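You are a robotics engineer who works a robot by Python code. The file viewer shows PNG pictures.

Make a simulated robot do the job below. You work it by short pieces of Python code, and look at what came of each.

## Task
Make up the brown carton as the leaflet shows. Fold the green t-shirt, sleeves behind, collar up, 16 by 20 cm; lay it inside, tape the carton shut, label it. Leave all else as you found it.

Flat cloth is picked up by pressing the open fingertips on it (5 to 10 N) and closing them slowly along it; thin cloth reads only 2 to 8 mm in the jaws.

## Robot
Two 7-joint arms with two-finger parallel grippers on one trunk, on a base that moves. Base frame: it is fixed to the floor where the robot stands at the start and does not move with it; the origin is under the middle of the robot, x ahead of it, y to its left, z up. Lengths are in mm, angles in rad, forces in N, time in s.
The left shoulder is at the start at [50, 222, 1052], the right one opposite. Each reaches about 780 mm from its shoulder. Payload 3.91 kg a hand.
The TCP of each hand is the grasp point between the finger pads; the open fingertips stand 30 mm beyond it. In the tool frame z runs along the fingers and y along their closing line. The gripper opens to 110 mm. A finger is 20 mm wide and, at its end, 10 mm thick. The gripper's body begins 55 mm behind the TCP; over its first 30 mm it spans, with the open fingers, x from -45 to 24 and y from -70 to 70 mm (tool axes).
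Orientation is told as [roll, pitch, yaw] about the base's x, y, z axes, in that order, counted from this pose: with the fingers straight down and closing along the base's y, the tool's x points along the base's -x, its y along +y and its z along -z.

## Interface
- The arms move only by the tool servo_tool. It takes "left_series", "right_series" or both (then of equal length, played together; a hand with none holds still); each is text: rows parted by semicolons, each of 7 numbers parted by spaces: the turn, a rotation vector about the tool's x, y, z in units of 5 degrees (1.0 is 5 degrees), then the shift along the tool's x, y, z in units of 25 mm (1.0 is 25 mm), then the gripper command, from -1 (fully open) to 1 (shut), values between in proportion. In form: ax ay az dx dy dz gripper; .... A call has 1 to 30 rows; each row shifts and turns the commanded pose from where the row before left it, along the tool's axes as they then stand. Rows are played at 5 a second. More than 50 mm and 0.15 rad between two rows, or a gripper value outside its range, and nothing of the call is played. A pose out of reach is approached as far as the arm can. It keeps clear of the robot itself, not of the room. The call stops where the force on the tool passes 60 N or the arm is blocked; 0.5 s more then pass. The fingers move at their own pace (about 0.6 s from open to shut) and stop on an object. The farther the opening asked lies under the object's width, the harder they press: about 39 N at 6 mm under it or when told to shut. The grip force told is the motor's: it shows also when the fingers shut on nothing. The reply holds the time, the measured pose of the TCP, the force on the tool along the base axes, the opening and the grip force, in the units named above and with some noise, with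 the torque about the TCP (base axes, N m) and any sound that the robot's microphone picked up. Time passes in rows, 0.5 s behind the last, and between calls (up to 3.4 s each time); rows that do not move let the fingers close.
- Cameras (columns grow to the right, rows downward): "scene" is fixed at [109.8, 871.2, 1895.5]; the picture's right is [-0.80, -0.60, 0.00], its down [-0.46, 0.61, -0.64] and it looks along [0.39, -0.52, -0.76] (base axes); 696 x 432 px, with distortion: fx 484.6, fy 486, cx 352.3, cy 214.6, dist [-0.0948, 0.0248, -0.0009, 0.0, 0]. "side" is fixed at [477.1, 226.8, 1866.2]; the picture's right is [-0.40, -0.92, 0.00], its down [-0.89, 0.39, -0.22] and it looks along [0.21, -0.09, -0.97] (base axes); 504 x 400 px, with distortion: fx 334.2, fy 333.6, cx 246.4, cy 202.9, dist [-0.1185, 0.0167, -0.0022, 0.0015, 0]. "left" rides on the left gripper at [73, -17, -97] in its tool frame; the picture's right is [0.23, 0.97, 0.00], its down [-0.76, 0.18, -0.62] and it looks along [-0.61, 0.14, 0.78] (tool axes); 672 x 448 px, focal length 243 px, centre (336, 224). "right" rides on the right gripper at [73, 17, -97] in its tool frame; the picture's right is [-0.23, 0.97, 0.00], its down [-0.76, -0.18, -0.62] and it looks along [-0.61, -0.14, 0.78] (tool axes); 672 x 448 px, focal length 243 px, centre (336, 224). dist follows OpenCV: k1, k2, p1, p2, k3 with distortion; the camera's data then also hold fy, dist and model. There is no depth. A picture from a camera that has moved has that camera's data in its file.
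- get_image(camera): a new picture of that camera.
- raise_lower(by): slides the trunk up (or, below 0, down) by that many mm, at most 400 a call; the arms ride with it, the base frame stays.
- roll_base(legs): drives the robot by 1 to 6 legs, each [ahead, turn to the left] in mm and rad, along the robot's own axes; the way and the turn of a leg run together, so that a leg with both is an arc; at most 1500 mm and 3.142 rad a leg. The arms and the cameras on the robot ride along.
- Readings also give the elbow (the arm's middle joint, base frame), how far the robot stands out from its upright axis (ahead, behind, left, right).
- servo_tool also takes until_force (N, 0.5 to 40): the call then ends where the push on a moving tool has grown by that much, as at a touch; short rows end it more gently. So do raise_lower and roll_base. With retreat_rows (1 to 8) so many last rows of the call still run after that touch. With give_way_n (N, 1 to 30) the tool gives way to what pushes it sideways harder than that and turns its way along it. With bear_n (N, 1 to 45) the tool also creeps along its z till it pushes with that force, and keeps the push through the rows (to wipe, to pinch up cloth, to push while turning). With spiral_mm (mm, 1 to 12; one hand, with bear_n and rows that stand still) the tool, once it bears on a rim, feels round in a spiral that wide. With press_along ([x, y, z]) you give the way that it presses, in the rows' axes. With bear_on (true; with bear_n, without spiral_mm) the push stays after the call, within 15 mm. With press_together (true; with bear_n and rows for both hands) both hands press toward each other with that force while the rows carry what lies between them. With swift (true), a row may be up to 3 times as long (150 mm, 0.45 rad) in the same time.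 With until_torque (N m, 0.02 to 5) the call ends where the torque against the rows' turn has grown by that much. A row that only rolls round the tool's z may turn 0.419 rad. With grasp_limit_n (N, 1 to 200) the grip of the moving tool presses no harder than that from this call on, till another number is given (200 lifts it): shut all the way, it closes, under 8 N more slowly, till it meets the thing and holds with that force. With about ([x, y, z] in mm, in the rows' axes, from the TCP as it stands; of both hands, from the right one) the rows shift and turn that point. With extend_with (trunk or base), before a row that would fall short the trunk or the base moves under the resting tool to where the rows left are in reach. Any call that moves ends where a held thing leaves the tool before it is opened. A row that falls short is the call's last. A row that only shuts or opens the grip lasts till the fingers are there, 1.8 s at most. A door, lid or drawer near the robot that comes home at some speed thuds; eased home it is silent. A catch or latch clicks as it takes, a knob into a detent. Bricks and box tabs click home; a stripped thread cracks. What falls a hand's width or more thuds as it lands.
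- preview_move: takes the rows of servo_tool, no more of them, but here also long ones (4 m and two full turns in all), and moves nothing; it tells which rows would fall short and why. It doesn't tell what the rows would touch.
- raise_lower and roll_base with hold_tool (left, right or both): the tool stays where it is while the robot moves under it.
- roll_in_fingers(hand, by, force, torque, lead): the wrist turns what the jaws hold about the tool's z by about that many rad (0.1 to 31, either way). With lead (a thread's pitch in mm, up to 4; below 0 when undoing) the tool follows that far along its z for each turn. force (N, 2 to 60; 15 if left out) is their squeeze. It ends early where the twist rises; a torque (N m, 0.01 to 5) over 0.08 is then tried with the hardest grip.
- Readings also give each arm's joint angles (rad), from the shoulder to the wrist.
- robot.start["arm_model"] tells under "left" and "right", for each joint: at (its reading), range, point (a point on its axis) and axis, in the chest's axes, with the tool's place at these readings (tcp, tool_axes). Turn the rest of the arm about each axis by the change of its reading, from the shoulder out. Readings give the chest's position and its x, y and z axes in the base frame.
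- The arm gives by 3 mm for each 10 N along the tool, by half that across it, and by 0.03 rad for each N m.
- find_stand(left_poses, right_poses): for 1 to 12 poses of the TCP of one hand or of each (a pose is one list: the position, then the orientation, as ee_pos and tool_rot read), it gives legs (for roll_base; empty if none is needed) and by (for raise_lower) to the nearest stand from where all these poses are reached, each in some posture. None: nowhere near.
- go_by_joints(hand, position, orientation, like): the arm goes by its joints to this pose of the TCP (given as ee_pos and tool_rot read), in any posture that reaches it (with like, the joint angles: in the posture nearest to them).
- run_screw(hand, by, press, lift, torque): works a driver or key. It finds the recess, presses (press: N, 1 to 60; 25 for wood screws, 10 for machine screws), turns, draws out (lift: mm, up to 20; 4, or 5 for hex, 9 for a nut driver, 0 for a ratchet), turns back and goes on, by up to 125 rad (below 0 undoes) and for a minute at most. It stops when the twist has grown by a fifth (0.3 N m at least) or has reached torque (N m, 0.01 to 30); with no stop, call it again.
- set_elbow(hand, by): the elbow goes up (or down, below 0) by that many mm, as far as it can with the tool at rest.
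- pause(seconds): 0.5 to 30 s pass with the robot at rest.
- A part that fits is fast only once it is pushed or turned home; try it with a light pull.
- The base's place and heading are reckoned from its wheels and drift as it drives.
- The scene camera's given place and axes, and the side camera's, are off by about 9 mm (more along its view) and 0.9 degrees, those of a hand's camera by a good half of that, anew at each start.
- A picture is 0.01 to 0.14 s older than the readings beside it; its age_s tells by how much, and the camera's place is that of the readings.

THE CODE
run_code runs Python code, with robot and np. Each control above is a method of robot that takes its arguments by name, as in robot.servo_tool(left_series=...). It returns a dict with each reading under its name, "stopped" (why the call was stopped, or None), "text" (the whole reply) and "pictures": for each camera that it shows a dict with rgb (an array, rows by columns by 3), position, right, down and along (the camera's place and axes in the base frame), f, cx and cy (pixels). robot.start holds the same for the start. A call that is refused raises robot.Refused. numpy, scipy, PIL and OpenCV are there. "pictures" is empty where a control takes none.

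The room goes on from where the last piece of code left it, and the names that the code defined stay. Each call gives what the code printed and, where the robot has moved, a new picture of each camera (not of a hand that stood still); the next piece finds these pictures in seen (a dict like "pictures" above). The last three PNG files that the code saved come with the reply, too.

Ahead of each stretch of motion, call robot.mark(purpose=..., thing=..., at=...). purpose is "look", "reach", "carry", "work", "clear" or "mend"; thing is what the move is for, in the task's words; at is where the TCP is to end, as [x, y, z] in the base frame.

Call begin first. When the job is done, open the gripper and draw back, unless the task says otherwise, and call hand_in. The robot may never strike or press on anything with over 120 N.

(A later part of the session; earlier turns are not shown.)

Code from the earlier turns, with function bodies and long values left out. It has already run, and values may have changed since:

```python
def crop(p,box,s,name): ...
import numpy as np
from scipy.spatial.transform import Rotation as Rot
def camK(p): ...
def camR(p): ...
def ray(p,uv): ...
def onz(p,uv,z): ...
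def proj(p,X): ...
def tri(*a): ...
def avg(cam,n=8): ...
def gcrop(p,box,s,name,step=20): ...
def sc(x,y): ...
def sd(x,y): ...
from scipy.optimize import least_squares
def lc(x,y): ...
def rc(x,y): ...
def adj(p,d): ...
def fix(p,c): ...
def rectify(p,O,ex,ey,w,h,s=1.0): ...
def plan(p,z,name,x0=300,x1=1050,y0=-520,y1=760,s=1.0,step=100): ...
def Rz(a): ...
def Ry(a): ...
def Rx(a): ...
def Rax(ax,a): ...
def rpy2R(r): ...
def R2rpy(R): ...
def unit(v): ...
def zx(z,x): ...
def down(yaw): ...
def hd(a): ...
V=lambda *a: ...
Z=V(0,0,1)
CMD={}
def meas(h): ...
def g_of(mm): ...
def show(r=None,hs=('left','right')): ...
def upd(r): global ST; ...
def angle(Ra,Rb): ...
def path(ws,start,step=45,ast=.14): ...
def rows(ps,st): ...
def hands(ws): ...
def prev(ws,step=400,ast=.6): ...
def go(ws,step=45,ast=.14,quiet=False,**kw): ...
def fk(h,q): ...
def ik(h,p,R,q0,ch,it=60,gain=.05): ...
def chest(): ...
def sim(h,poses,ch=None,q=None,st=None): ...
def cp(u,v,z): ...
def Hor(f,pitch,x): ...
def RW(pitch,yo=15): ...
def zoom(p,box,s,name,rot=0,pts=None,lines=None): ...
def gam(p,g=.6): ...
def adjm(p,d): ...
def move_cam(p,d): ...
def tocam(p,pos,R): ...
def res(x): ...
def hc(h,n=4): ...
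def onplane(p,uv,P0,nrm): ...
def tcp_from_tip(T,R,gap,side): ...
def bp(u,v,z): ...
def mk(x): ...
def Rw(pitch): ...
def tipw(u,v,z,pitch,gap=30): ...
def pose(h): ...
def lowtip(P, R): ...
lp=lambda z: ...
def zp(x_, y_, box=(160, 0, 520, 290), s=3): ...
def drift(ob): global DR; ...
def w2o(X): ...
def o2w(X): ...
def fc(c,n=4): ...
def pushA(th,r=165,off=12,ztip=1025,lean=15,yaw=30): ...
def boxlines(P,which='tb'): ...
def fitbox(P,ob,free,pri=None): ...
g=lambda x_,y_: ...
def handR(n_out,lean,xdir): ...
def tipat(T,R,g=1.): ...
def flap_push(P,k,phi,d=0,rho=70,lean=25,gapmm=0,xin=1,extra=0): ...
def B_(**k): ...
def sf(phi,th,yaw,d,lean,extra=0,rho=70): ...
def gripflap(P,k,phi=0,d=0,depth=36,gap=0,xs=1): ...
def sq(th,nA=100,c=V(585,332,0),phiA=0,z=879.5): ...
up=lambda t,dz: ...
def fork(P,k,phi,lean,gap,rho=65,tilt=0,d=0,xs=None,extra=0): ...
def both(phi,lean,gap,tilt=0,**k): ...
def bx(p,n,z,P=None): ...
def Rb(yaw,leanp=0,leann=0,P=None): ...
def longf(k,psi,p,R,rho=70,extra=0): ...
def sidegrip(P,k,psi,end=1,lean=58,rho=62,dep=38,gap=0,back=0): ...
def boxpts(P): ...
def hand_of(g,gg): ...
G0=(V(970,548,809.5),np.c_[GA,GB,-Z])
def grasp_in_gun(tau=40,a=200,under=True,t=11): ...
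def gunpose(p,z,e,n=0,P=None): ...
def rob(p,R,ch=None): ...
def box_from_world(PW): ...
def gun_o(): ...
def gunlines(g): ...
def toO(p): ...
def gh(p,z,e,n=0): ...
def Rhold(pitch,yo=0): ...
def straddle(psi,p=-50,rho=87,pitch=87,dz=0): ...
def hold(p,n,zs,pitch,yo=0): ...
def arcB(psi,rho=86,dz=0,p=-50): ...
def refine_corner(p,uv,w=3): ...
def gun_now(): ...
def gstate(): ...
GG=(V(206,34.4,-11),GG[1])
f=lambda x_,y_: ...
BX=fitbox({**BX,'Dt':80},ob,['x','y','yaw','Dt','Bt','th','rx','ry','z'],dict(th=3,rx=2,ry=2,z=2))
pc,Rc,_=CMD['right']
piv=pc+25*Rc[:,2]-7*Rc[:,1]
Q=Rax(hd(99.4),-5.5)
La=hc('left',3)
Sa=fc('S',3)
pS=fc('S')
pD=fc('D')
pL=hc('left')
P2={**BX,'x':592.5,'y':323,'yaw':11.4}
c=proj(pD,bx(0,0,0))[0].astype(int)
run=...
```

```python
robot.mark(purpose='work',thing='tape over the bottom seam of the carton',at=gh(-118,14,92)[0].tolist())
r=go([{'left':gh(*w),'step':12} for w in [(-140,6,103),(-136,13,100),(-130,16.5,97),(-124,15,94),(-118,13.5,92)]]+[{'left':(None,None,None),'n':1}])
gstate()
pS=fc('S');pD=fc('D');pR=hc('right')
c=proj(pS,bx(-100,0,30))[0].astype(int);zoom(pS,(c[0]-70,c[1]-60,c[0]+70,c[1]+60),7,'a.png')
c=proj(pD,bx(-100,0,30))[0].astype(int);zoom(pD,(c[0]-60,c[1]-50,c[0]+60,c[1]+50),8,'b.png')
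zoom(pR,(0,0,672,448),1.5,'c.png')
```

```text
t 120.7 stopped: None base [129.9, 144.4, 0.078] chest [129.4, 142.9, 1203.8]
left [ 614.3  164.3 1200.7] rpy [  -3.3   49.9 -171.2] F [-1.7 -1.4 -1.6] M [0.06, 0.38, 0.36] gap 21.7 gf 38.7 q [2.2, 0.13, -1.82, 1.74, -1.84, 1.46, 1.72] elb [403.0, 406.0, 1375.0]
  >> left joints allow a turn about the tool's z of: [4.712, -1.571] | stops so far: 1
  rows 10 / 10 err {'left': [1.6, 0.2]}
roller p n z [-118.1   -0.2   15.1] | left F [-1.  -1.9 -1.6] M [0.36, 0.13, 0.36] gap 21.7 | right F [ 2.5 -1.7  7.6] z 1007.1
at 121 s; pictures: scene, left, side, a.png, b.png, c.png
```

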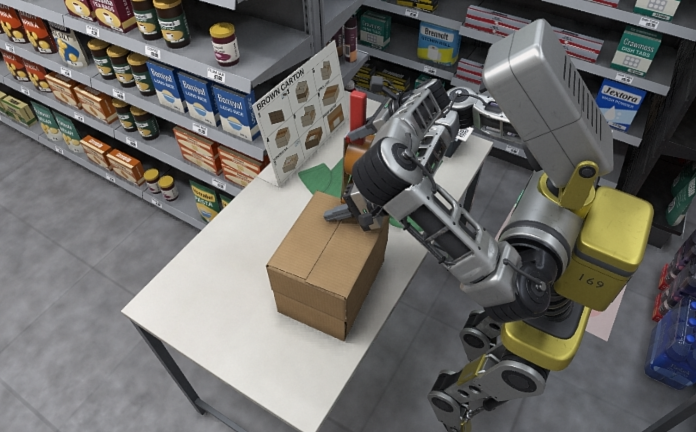

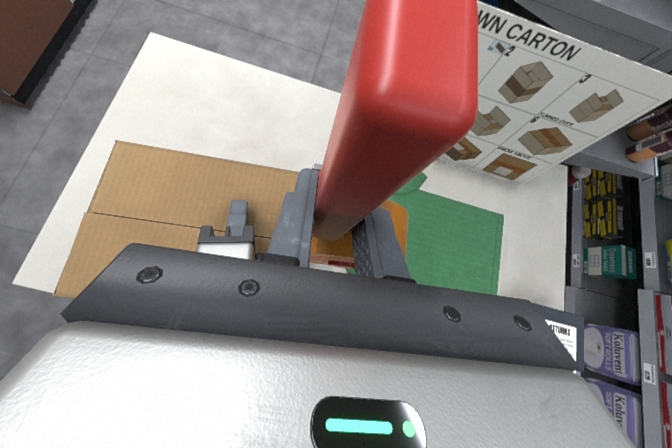

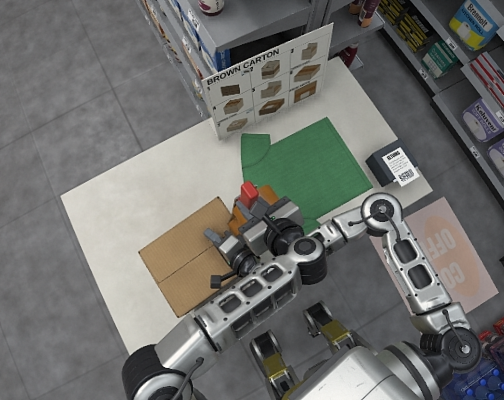

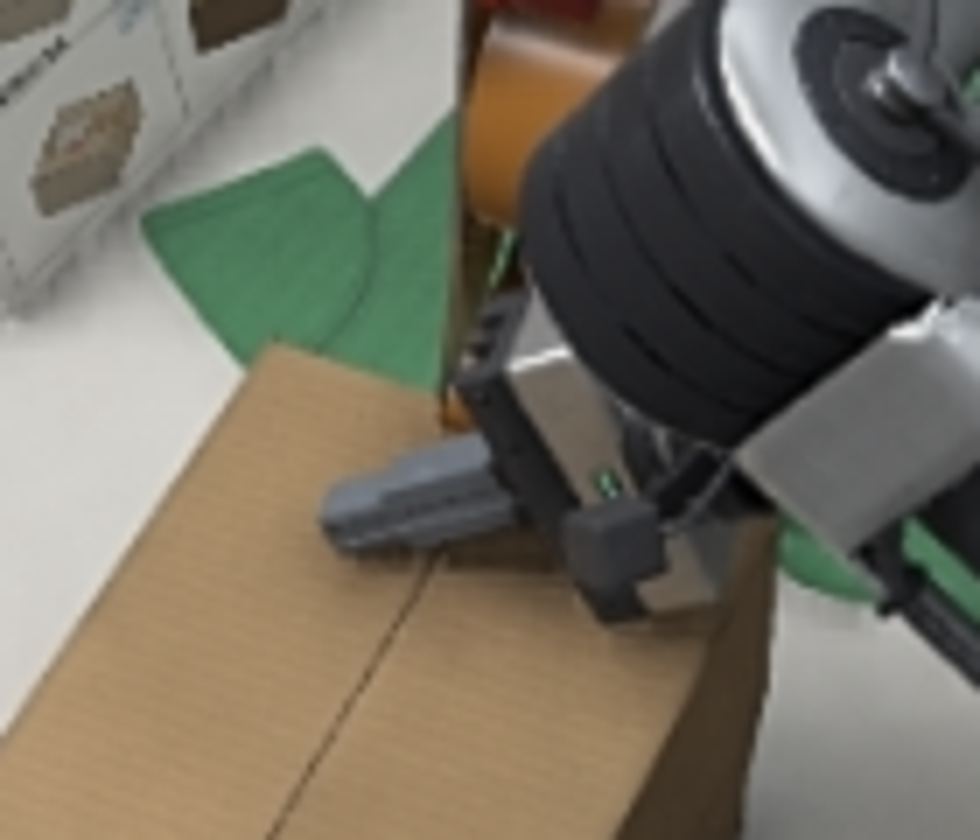

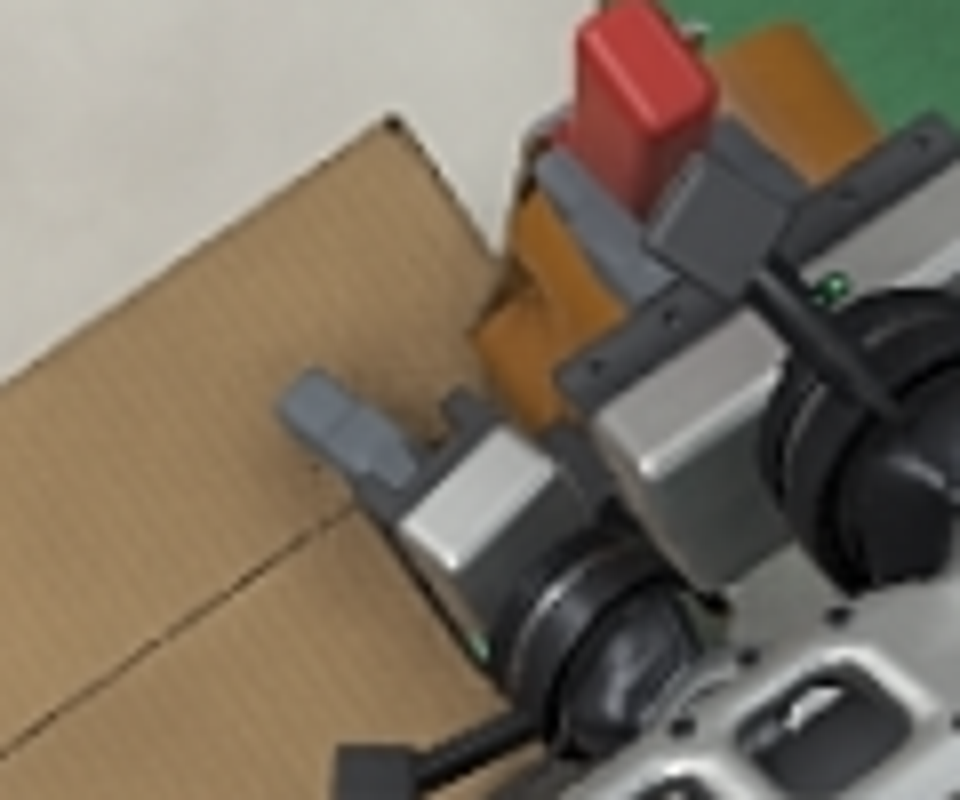

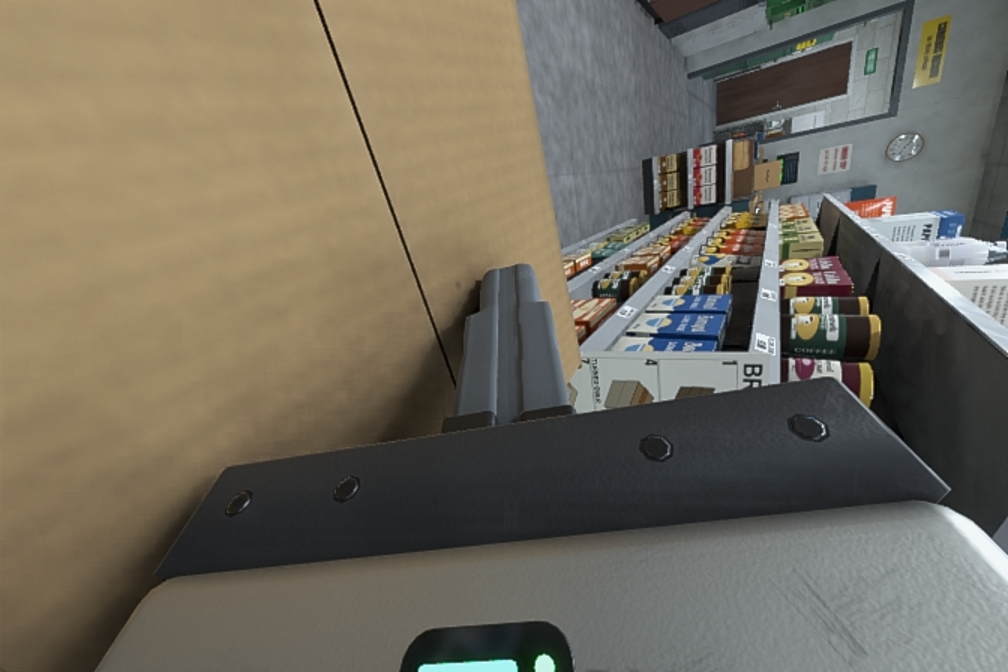

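```python
pr,Rr=CMD['right'][:2];nv=hd(BX['yaw']);pv=hd(BX['yaw']+90)
B3=np.c_[pv,nv,Z]
print('tip now',(pr+28*Rr[:,2]-bx(0,0,0))@B3,'meas',(meas('right')[0]+28*meas('right')[1][:,2]-bx(0,0,0))@B3)
Rn=Rhold(36,13)
a=hold(-50,-80,16,36,13);b=hold(-50,-80,2.0,36,13)
ws=[{'left':gh(-118,11,92),'right':(pr+4*Z,Rr,1.)},{'left':gh(-118,10.5,92),'right':(pr+20*Z,Rr,1.),'n':2},{'right':a},{'right':b,'n':2}]
sim('right',[(pr+20*Z,Rr),a,b]);prev(ws);
```

```text
tip now [-53.5  36.9   8.8] meas [-52.7  36.8  12.3]
right [ 618.4  267.5 1023.5] q [1.54, 0.17, -1.83, 1.81, -2.78, 1.19, 0.23] elbow [ 494.  -84. 1189.] worst 0.0
right [ 511.6  249.6 1018.7] q [1.67, 0.11, -1.92, 2.13, -2.65, 1.42, 0.47] elbow [ 494.  -65. 1225.] worst 0.0
right [ 511.6  249.6 1004.7] q [1.69, 0.08, -1.99, 2.12, -2.67, 1.39, 0.54] elbow [ 493.  -57. 1230.] worst 0.0
4 rows: every row is in reach
at 121 s; pictures: scene, side
```

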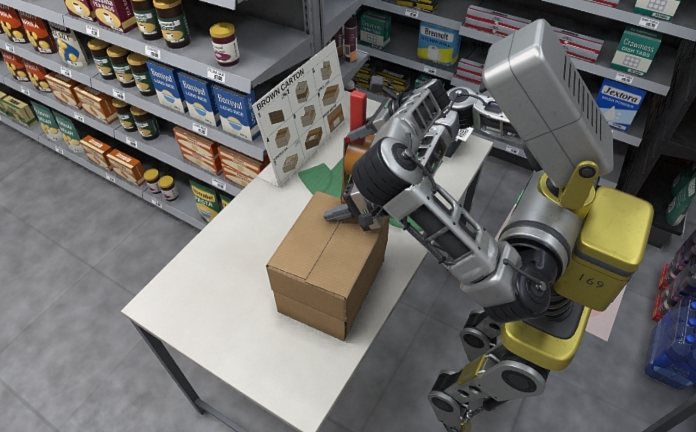

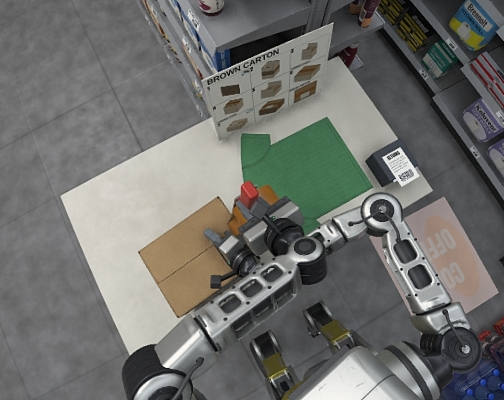

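```python
robot.mark(purpose='work',thing='steady the carton for taping',at=b[0].tolist())
r=go(ws);gstate()
pS=fc('S');pD=fc('D');pR=hc('right')
c=proj(pS,bx(-40,0,0))[0].astype(int);zoom(pS,(c[0]-90,c[1]-80,c[0]+90,c[1]+80),5,'a.png',lines=boxlines(BX,''))
c=proj(pD,bx(-40,0,0))[0].astype(int);zoom(pD,(c[0]-80,c[1]-70,c[0]+80,c[1]+70),6,'b.png',lines=boxlines(BX,''))
```

```text
t 122.7 stopped: None base [129.9, 144.3, 0.078] chest [129.1, 142.3, 1204.4]
left [ 614.1  164.6 1199.3] rpy [  -3.9   50.2 -171.7] F [-1.9 -2.1  5.9] M [0.27, 0.39, 0.36] gap 21.7 gf 39.3 q [2.2, 0.13, -1.83, 1.74, -1.85, 1.46, 1.72] elb [404.0, 406.0, 1375.0]
right [ 511.7  248.7 1007.8] rpy [ 55.8   7.4 -68. ] F [-1.5 -0.9  5.1] M [-0.02, -0.6, 0.14] gap 0.0 gf 30.2 q [1.43, 0.17, -1.8, 2.12, -2.8, 1.52, 0.28] elb [492.0, -81.0, 1157.0]
  >> left joints allow a turn about the tool's z of: [4.712, -1.571] | right joints allow a turn about the tool's z of: [2.793, -2.618] | heard: rip | stops so far: 1
  rows 8 / 8 err {'left': [3.1, 0.6], 'right': [3.2, 1.1]}
roller p n z [-116.5    0.8   14. ] | left F [-1.7 -2.3  5.9] M [0.33, 0.34, 0.36] gap 21.7 | right F [-0.6 -1.6  5.1] z 1007.8
at 123 s; pictures: scene, right, side, a.png, b.png
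```

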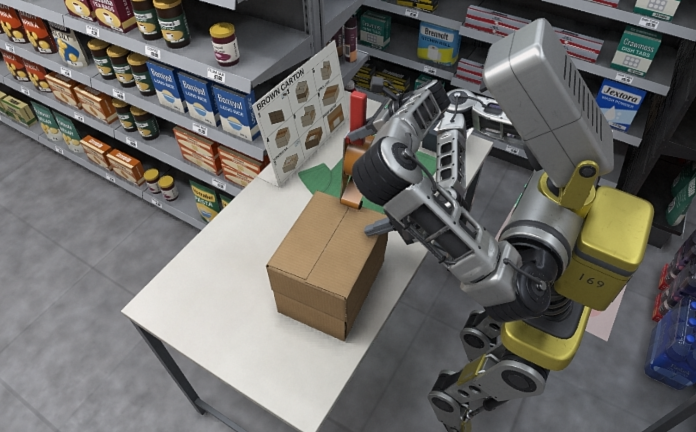

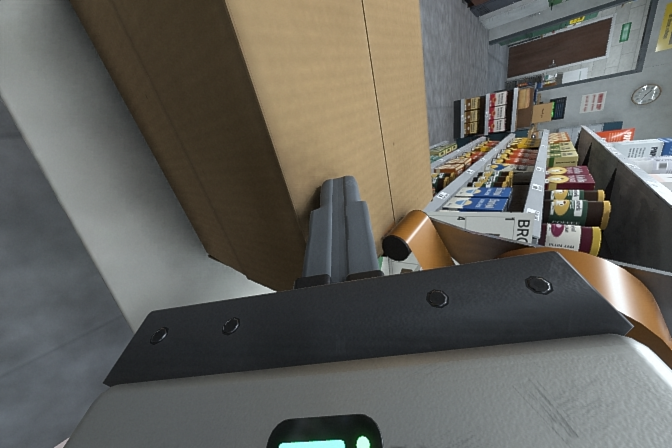

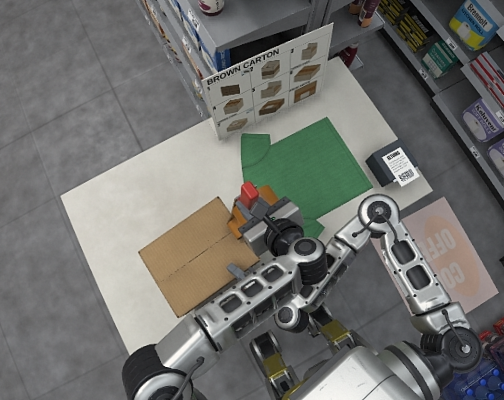

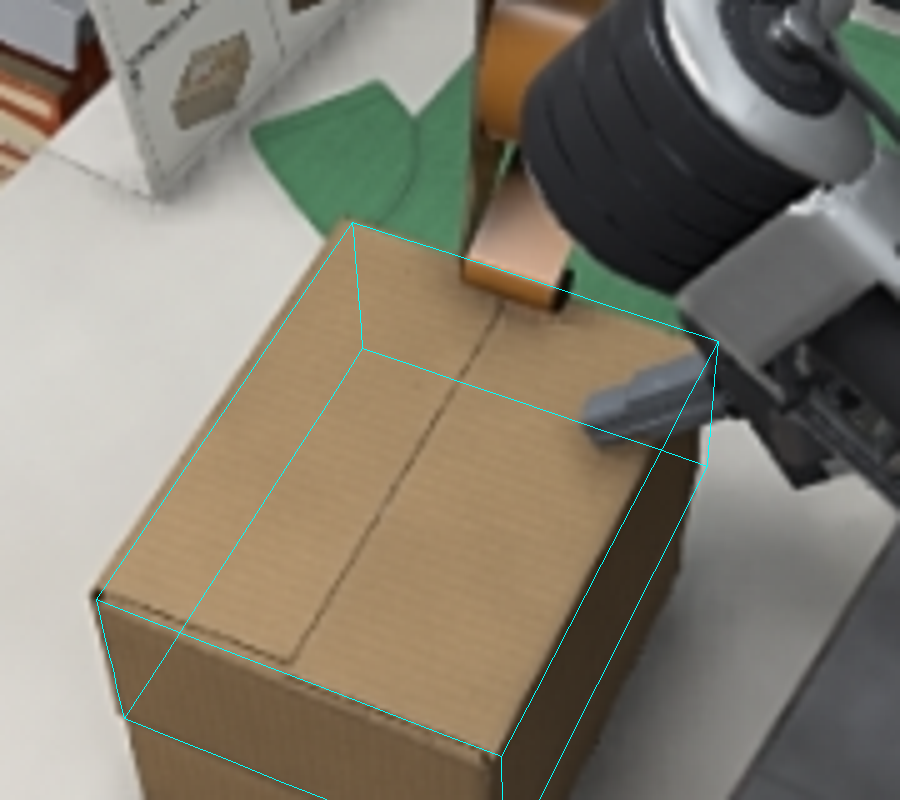

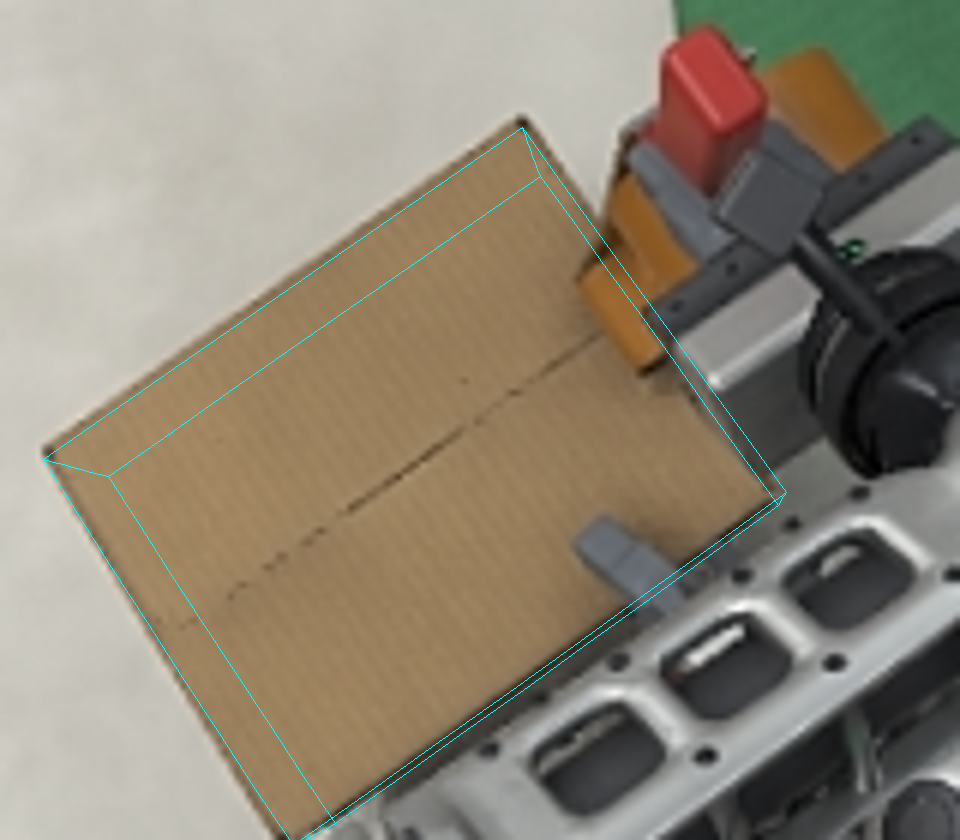

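```python
robot.mark(purpose='work',thing='tape along the bottom seam',at=gh(110,9.5,58)[0].tolist())
r=go([{'left':gh(*w),'step':28} for w in [(-100,10.8,88),(-40,11,78),(40,10.6,68),(110,9.8,58)]]);gstate()
def looks(p=0,n=0,z=0,sS=5,sD=6,lines=None,hand='right'):
    global pS,pD,pH
    pS=fc('S');pD=fc('D')
    c=proj(pS,bx(p,n,z))[0].astype(int);w=int(450/sS);h=int(400/sS);zoom(pS,(c[0]-w,c[1]-h,c[0]+w,c[1]+h),sS,'a.png',lines=lines)
    c=proj(pD,bx(p,n,z))[0].astype(int);w=int(450/sD);h=int(400/sD);zoom(pD,(c[0]-w,c[1]-h,c[0]+w,c[1]+h),sD,'b.png',lines=lines)
    if hand: pH=hc(hand);zoom(pH,(0,0,672,448),1.5,'c.png',lines=lines)
looks(30,0,0,lines=boxlines(BX,'')+gunlines(gun_now()))
```

```text
t 126.1 stopped: None base [129.9, 144.4, 0.078] chest [129.3, 142.4, 1204.2]
left [ 545.2  507.3 1186.6] rpy [  44.4   40.5 -136.3] F [-0.7 -3.5  3.2] M [0.24, 0.36, 0.67] gap 21.7 gf 39.1 q [2.16, 1.62, -1.82, 2.21, -1.71, 0.92, 1.06] elb [144.0, 666.0, 1202.0]
  >> left joints allow a turn about the tool's z of: [4.014, -1.92] | heard: rip, rip, rip | stops so far: 1
  rows 15 / 15 err {'left': [2.9, 0.2]}
roller p n z [109.2   0.1  12.9] | left F [-3.3 -1.4  3.2] M [0.31, 0.31, 0.67] gap 21.7 | right F [ 0.3 -1.6  5. ] z 1007.7
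at 126 s; pictures: scene, left, side, a.png, b.png, c.png
```

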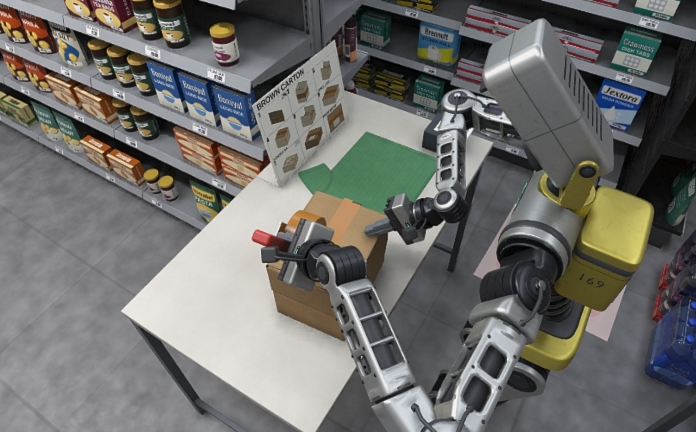

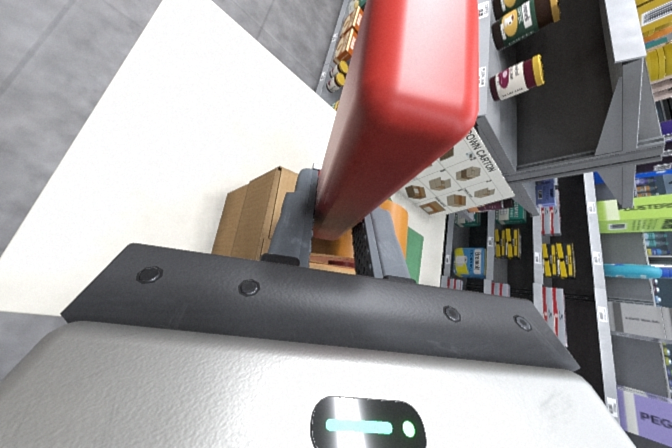

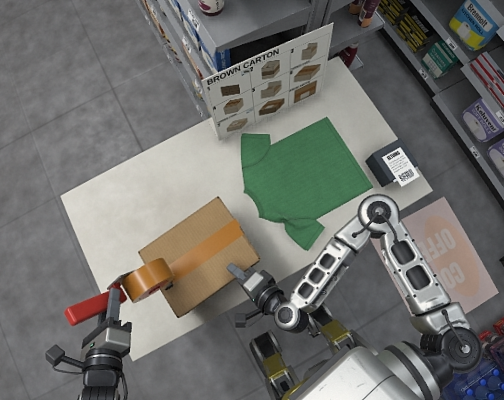

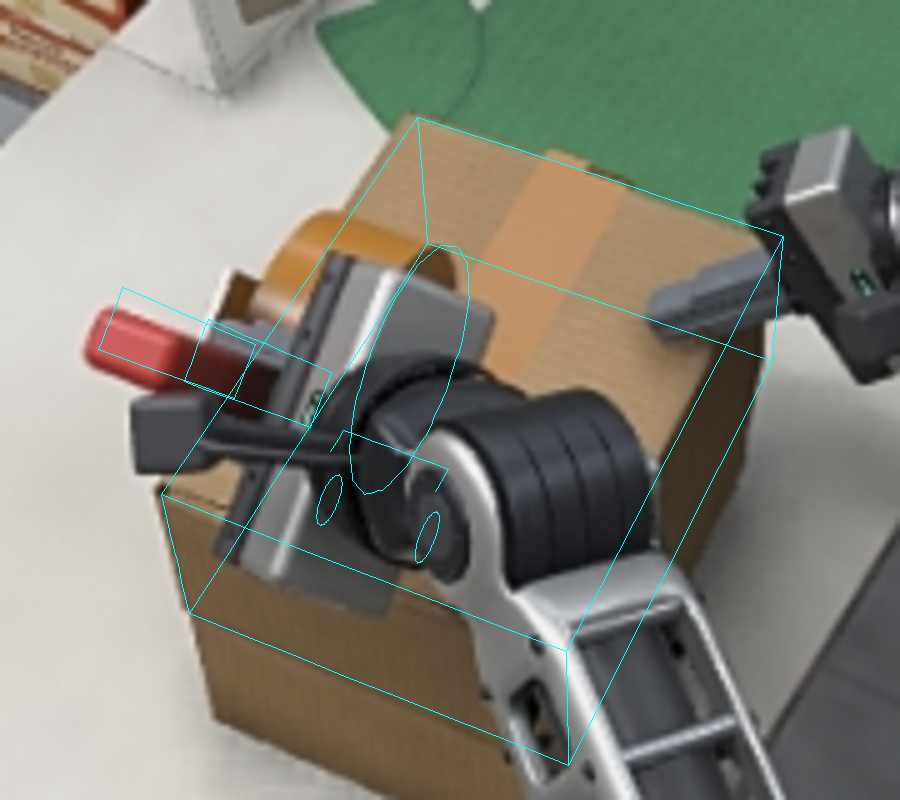

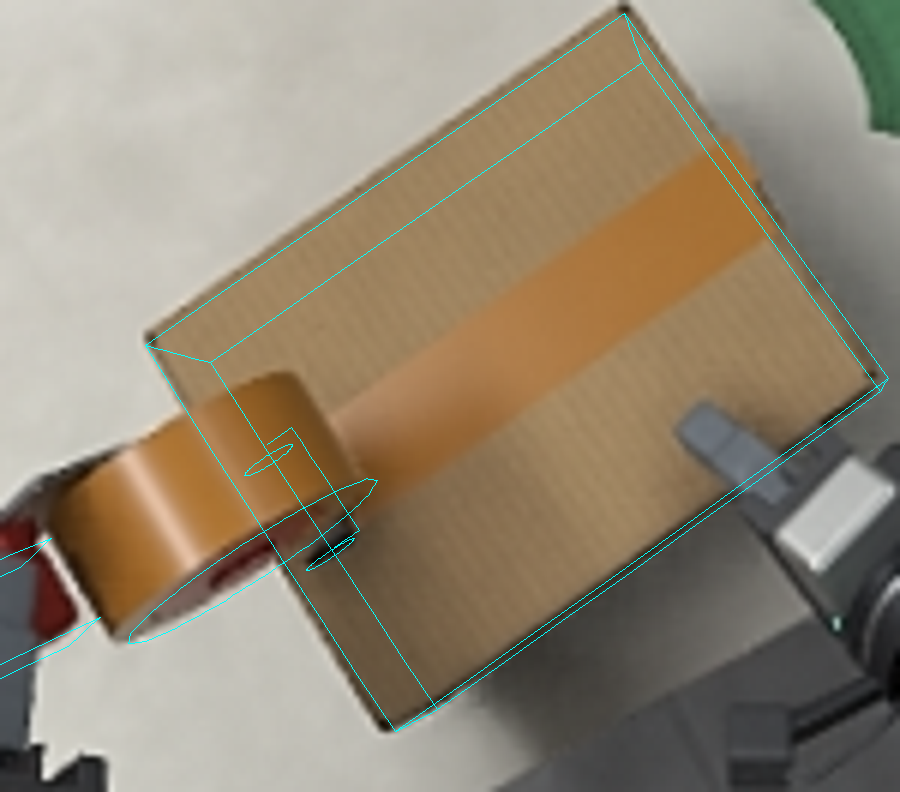

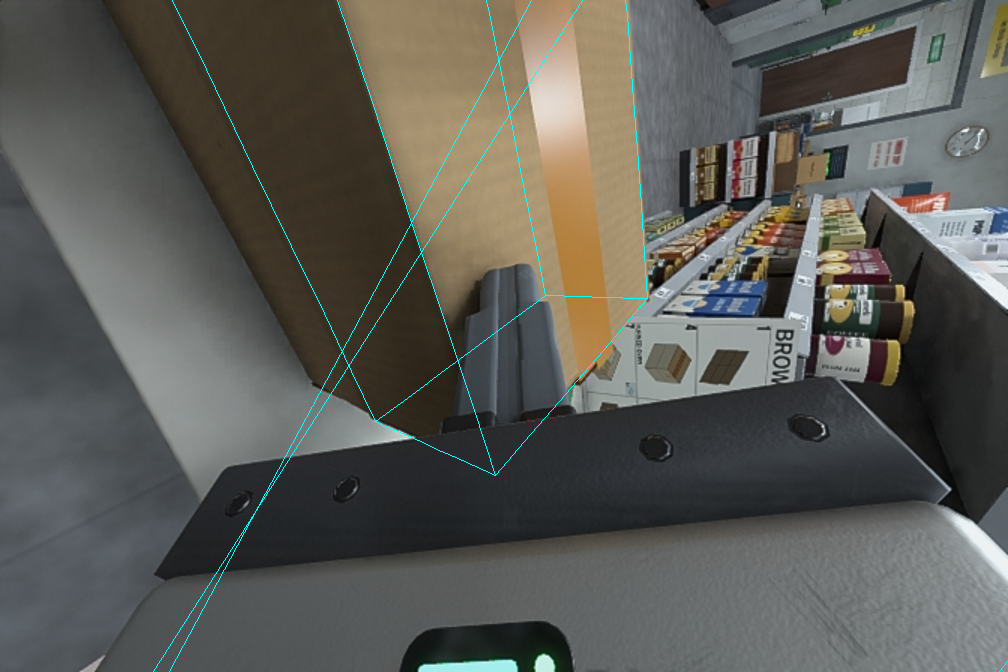

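```python
robot.mark(purpose='work',thing='tape down the left end wall',at=gh(139,-72,22)[0].tolist())
ws=[{'left':gh(122,8.8,46),'right':hold(-50,-80,0,36,13),'step':30}]+[{'left':gh(*w),'step':25} for w in [(129,8,37),(134,7,31),(137.5,3.5,26),(139,-3,23),(139,-16,22),(139,-72,22)]]
r=go(ws);gstate()
looks(110,0,-20,sS=6,sD=7,hand='left')
```

```text
t 128.9 stopped: None base [129.9, 144.4, 0.078] chest [128.7, 142.2, 1203.8]
left [ 520.4  631.9 1026.4] rpy [  79.    13.3 -119.2] F [ 1.2 -0.7 10.8] M [-2.29, -0.03, 0.9] gap 31.5 gf 39.0 q [2.48, 2.03, -2.58, 1.67, -0.55, 0.69, -0.16] elb [80.0, 634.0, 1097.0]
right [ 511.   248.6 1007. ] rpy [ 56.    7.3 -68. ] F [-1.4 -0.2  7.6] M [-0.1, -0.41, -0.07] gap 0.0 gf 29.8 q [1.42, 0.16, -1.8, 2.13, -2.81, 1.52, 0.28] elb [491.0, -81.0, 1156.0]
  >> left joints allow a turn about the tool's z of: [2.793, -3.84] | right joints allow a turn about the tool's z of: [2.793, -2.618] | heard: rip | stops so far: 1
  rows 12 / 12 err {'left': [8.3, 4.9], 'right': [4.4, 1.3]}
roller p n z [130.3   3.  -48.3] | left F [-0.9  1.  10.8] M [0.42, -2.25, 0.9] gap 31.5 | right F [ 0.1 -1.4  7.6] z 1007.0
at 129 s; pictures: scene, left, side, a.png, b.png, c.png
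```

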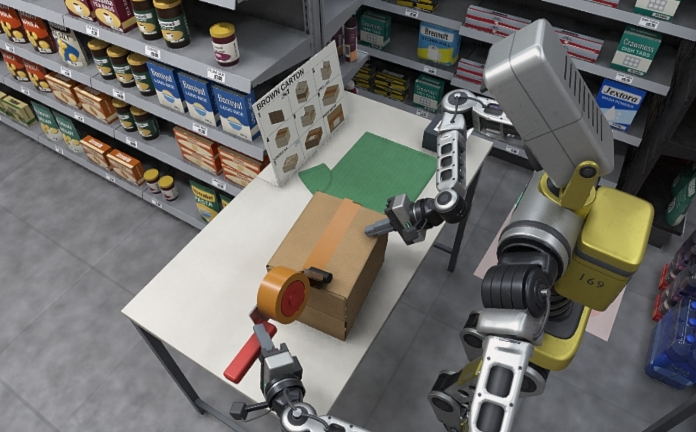

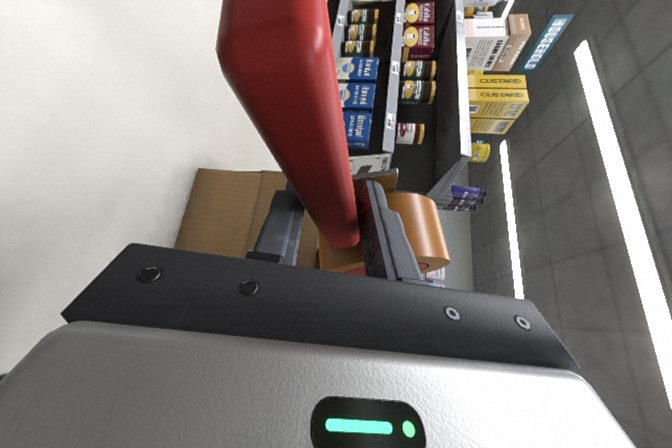

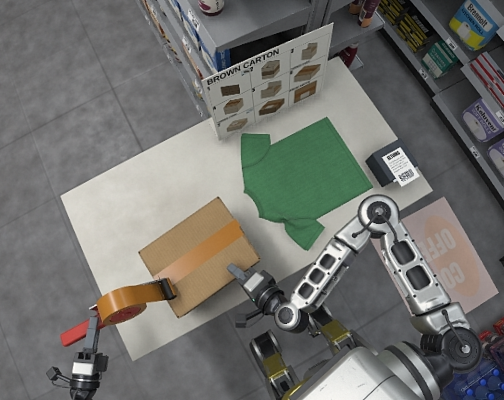

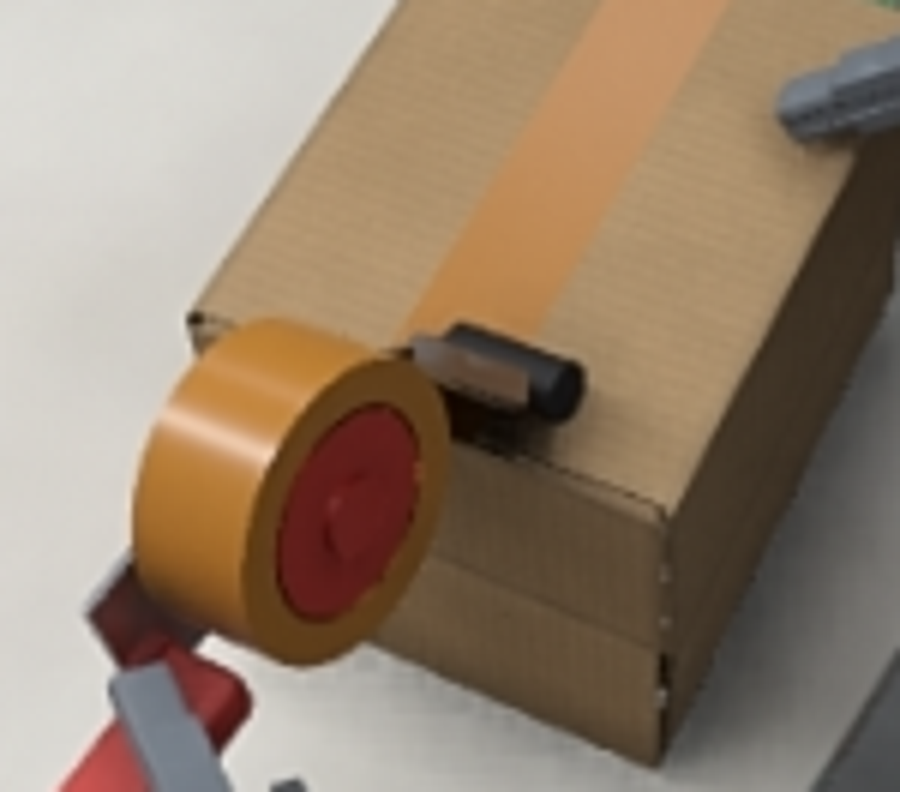

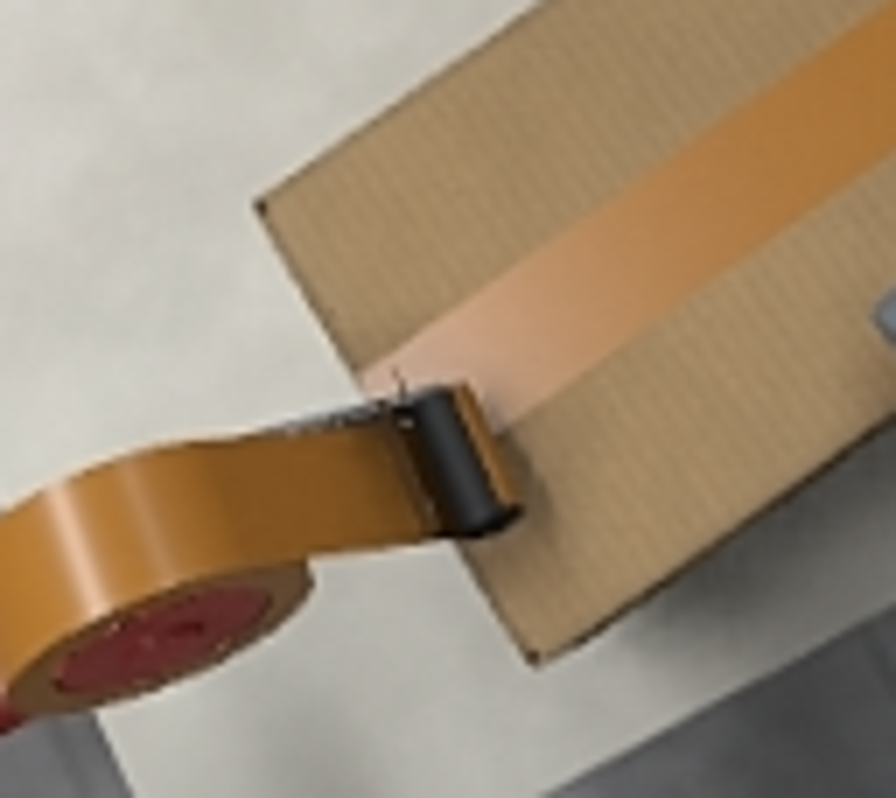

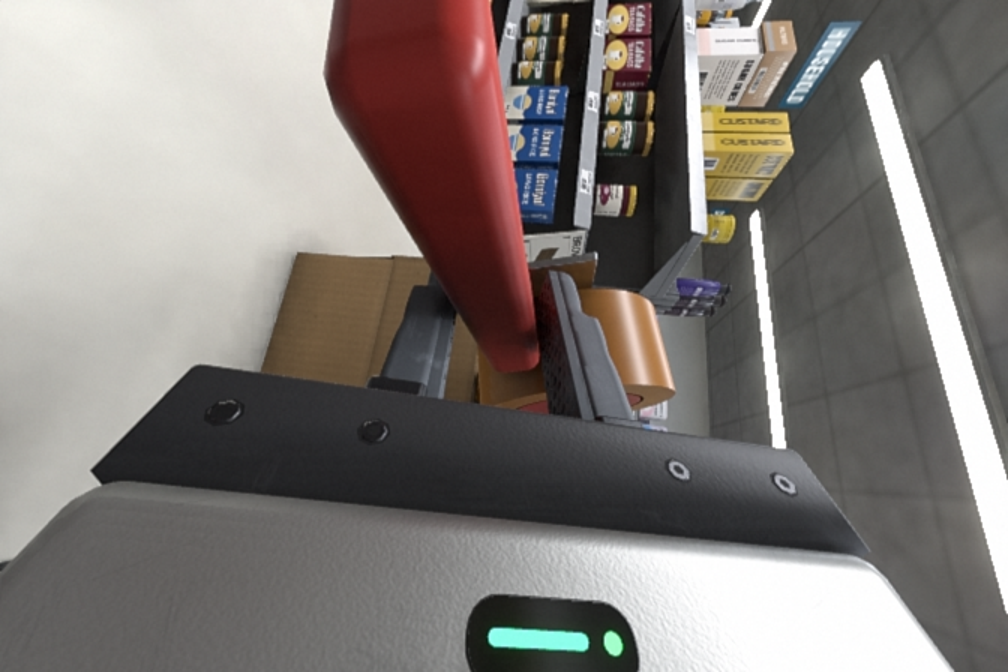

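```python
pS=fc('S',8);pD=fc('D',8);pL=hc('left',6)
print(proj(pS,bx(200,0,20)),proj(pD,bx(200,0,20)))
zoom(pS,(210,250,350,395),6.5,'a.png')
zoom(pD,(50,255,200,365),6.5,'b.png')
print(G0)
```

```text
[[290.2 301.8]] [[133.6 300.4]]
(array([970. , 548. , 809.5]), array([[-0.2, -1. , -0. ],
       [-1. ,  0.2, -0. ],
       [ 0. ,  0. , -1. ]]))
at 129 s; pictures: a.png, b.png
```

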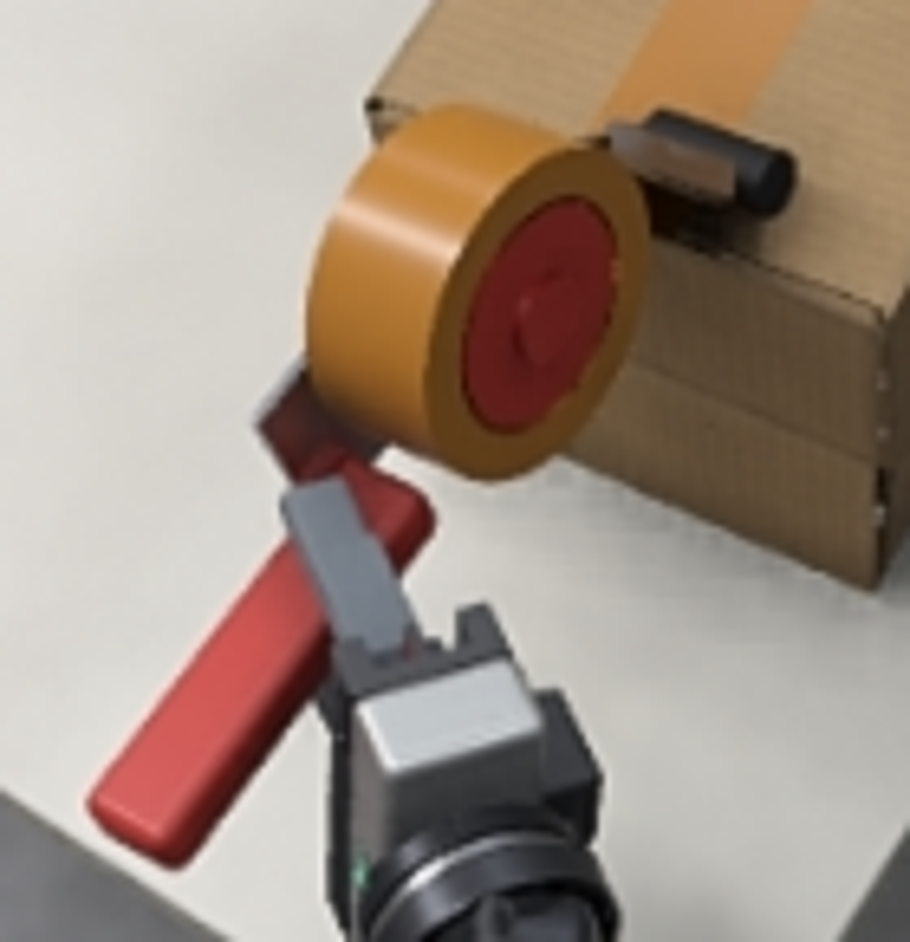

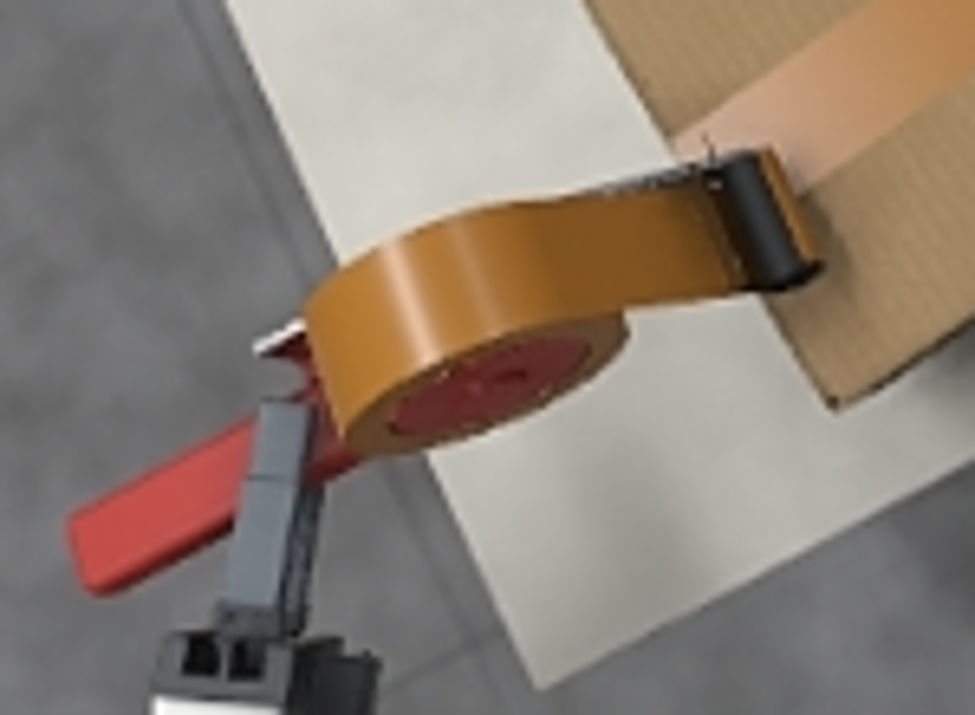

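```python
zS=lambda u,v:(210+u/6.5-.5,250+v/6.5-.5);zD=lambda u,v:(50+u/6.5-.5,255+v/6.5-.5)
obs=[(pS,(0,0,-24.5),zS(772,183)),(pD,(0,0,-24.5),zD(790,278)),(pS,(101.9,63.9,-26),zS(540,315)),(pD,(101.9,63.9,-26),zD(488,385)),(pS,(292,45,0),zS(135,833)),(pD,(292,45,0),zD(82,555)),(pD,(0,0,24.5),zD(745,162))]
def fitgun(obs,g0):
    def mk(v): return (g0[0]+v[:3],Rot.from_rotvec(v[3:]/100).as_matrix()@g0[1])
    s=least_squares(lambda v:np.concatenate([proj(p,mk(v)[0]+mk(v)[1]@V(*X))[0]-uv for p,X,uv in obs]),np.zeros(6))
    print('res',s.fun.round(1));return mk(s.x)
g=fitgun(obs,gun_now())
B3=np.c_[hd(BX['yaw']+90),hd(BX['yaw']),Z]
print('roller',(g[0]-bx(0,0,0))@B3,'axes (rows a,b,c in p n z)\n',np.round(g[1].T@B3,2))
pl,Rl=meas('left');print('TCP in gun',(pl-g[0])@g[1],'\nhand axes in gun (cols)\n',np.round(g[1].T@Rl,2))
print('rel rot (deg, gun axes)',np.degrees(Rot.from_matrix(GG[1]@Rl.T@g[1]).as_rotvec()).round(1))
zoom(pS,(210,250,350,395),6.5,'a.png',lines=gunlines(g)+boxlines(BX,''))
zoom(pD,(50,255,200,365),6.5,'b.png',lines=gunlines(g)+boxlines(BX,''))
zoom(pL,(0,0,672,448),1.5,'c.png',lines=gunlines(g)+boxlines(BX,''))
```

```text
res [ 0.1 -0.   0.3 -0.7  0.5 -0.6  0.1 -0.  -1.1  0.7  0.4  0.4  0.1  0.5]
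roller [110.7 -24.2  15.9] axes (rows a,b,c in p n z)
 [[ 1.   0.1 -0.1]
 [ 0.   0.2  1. ]
 [-0.1  1.  -0.2]]
TCP in gun [204.2  38.9 -17.8] 
hand axes in gun (cols)
 [[ 0.8 -0.3 -0.5]
 [ 0.4  0.9 -0. ]
 [ 0.5 -0.2  0.9]]
rel rot (deg, gun axes) [ 13.8  -9.1 -19.8]
at 129 s; pictures: a.png, b.png, c.png
```

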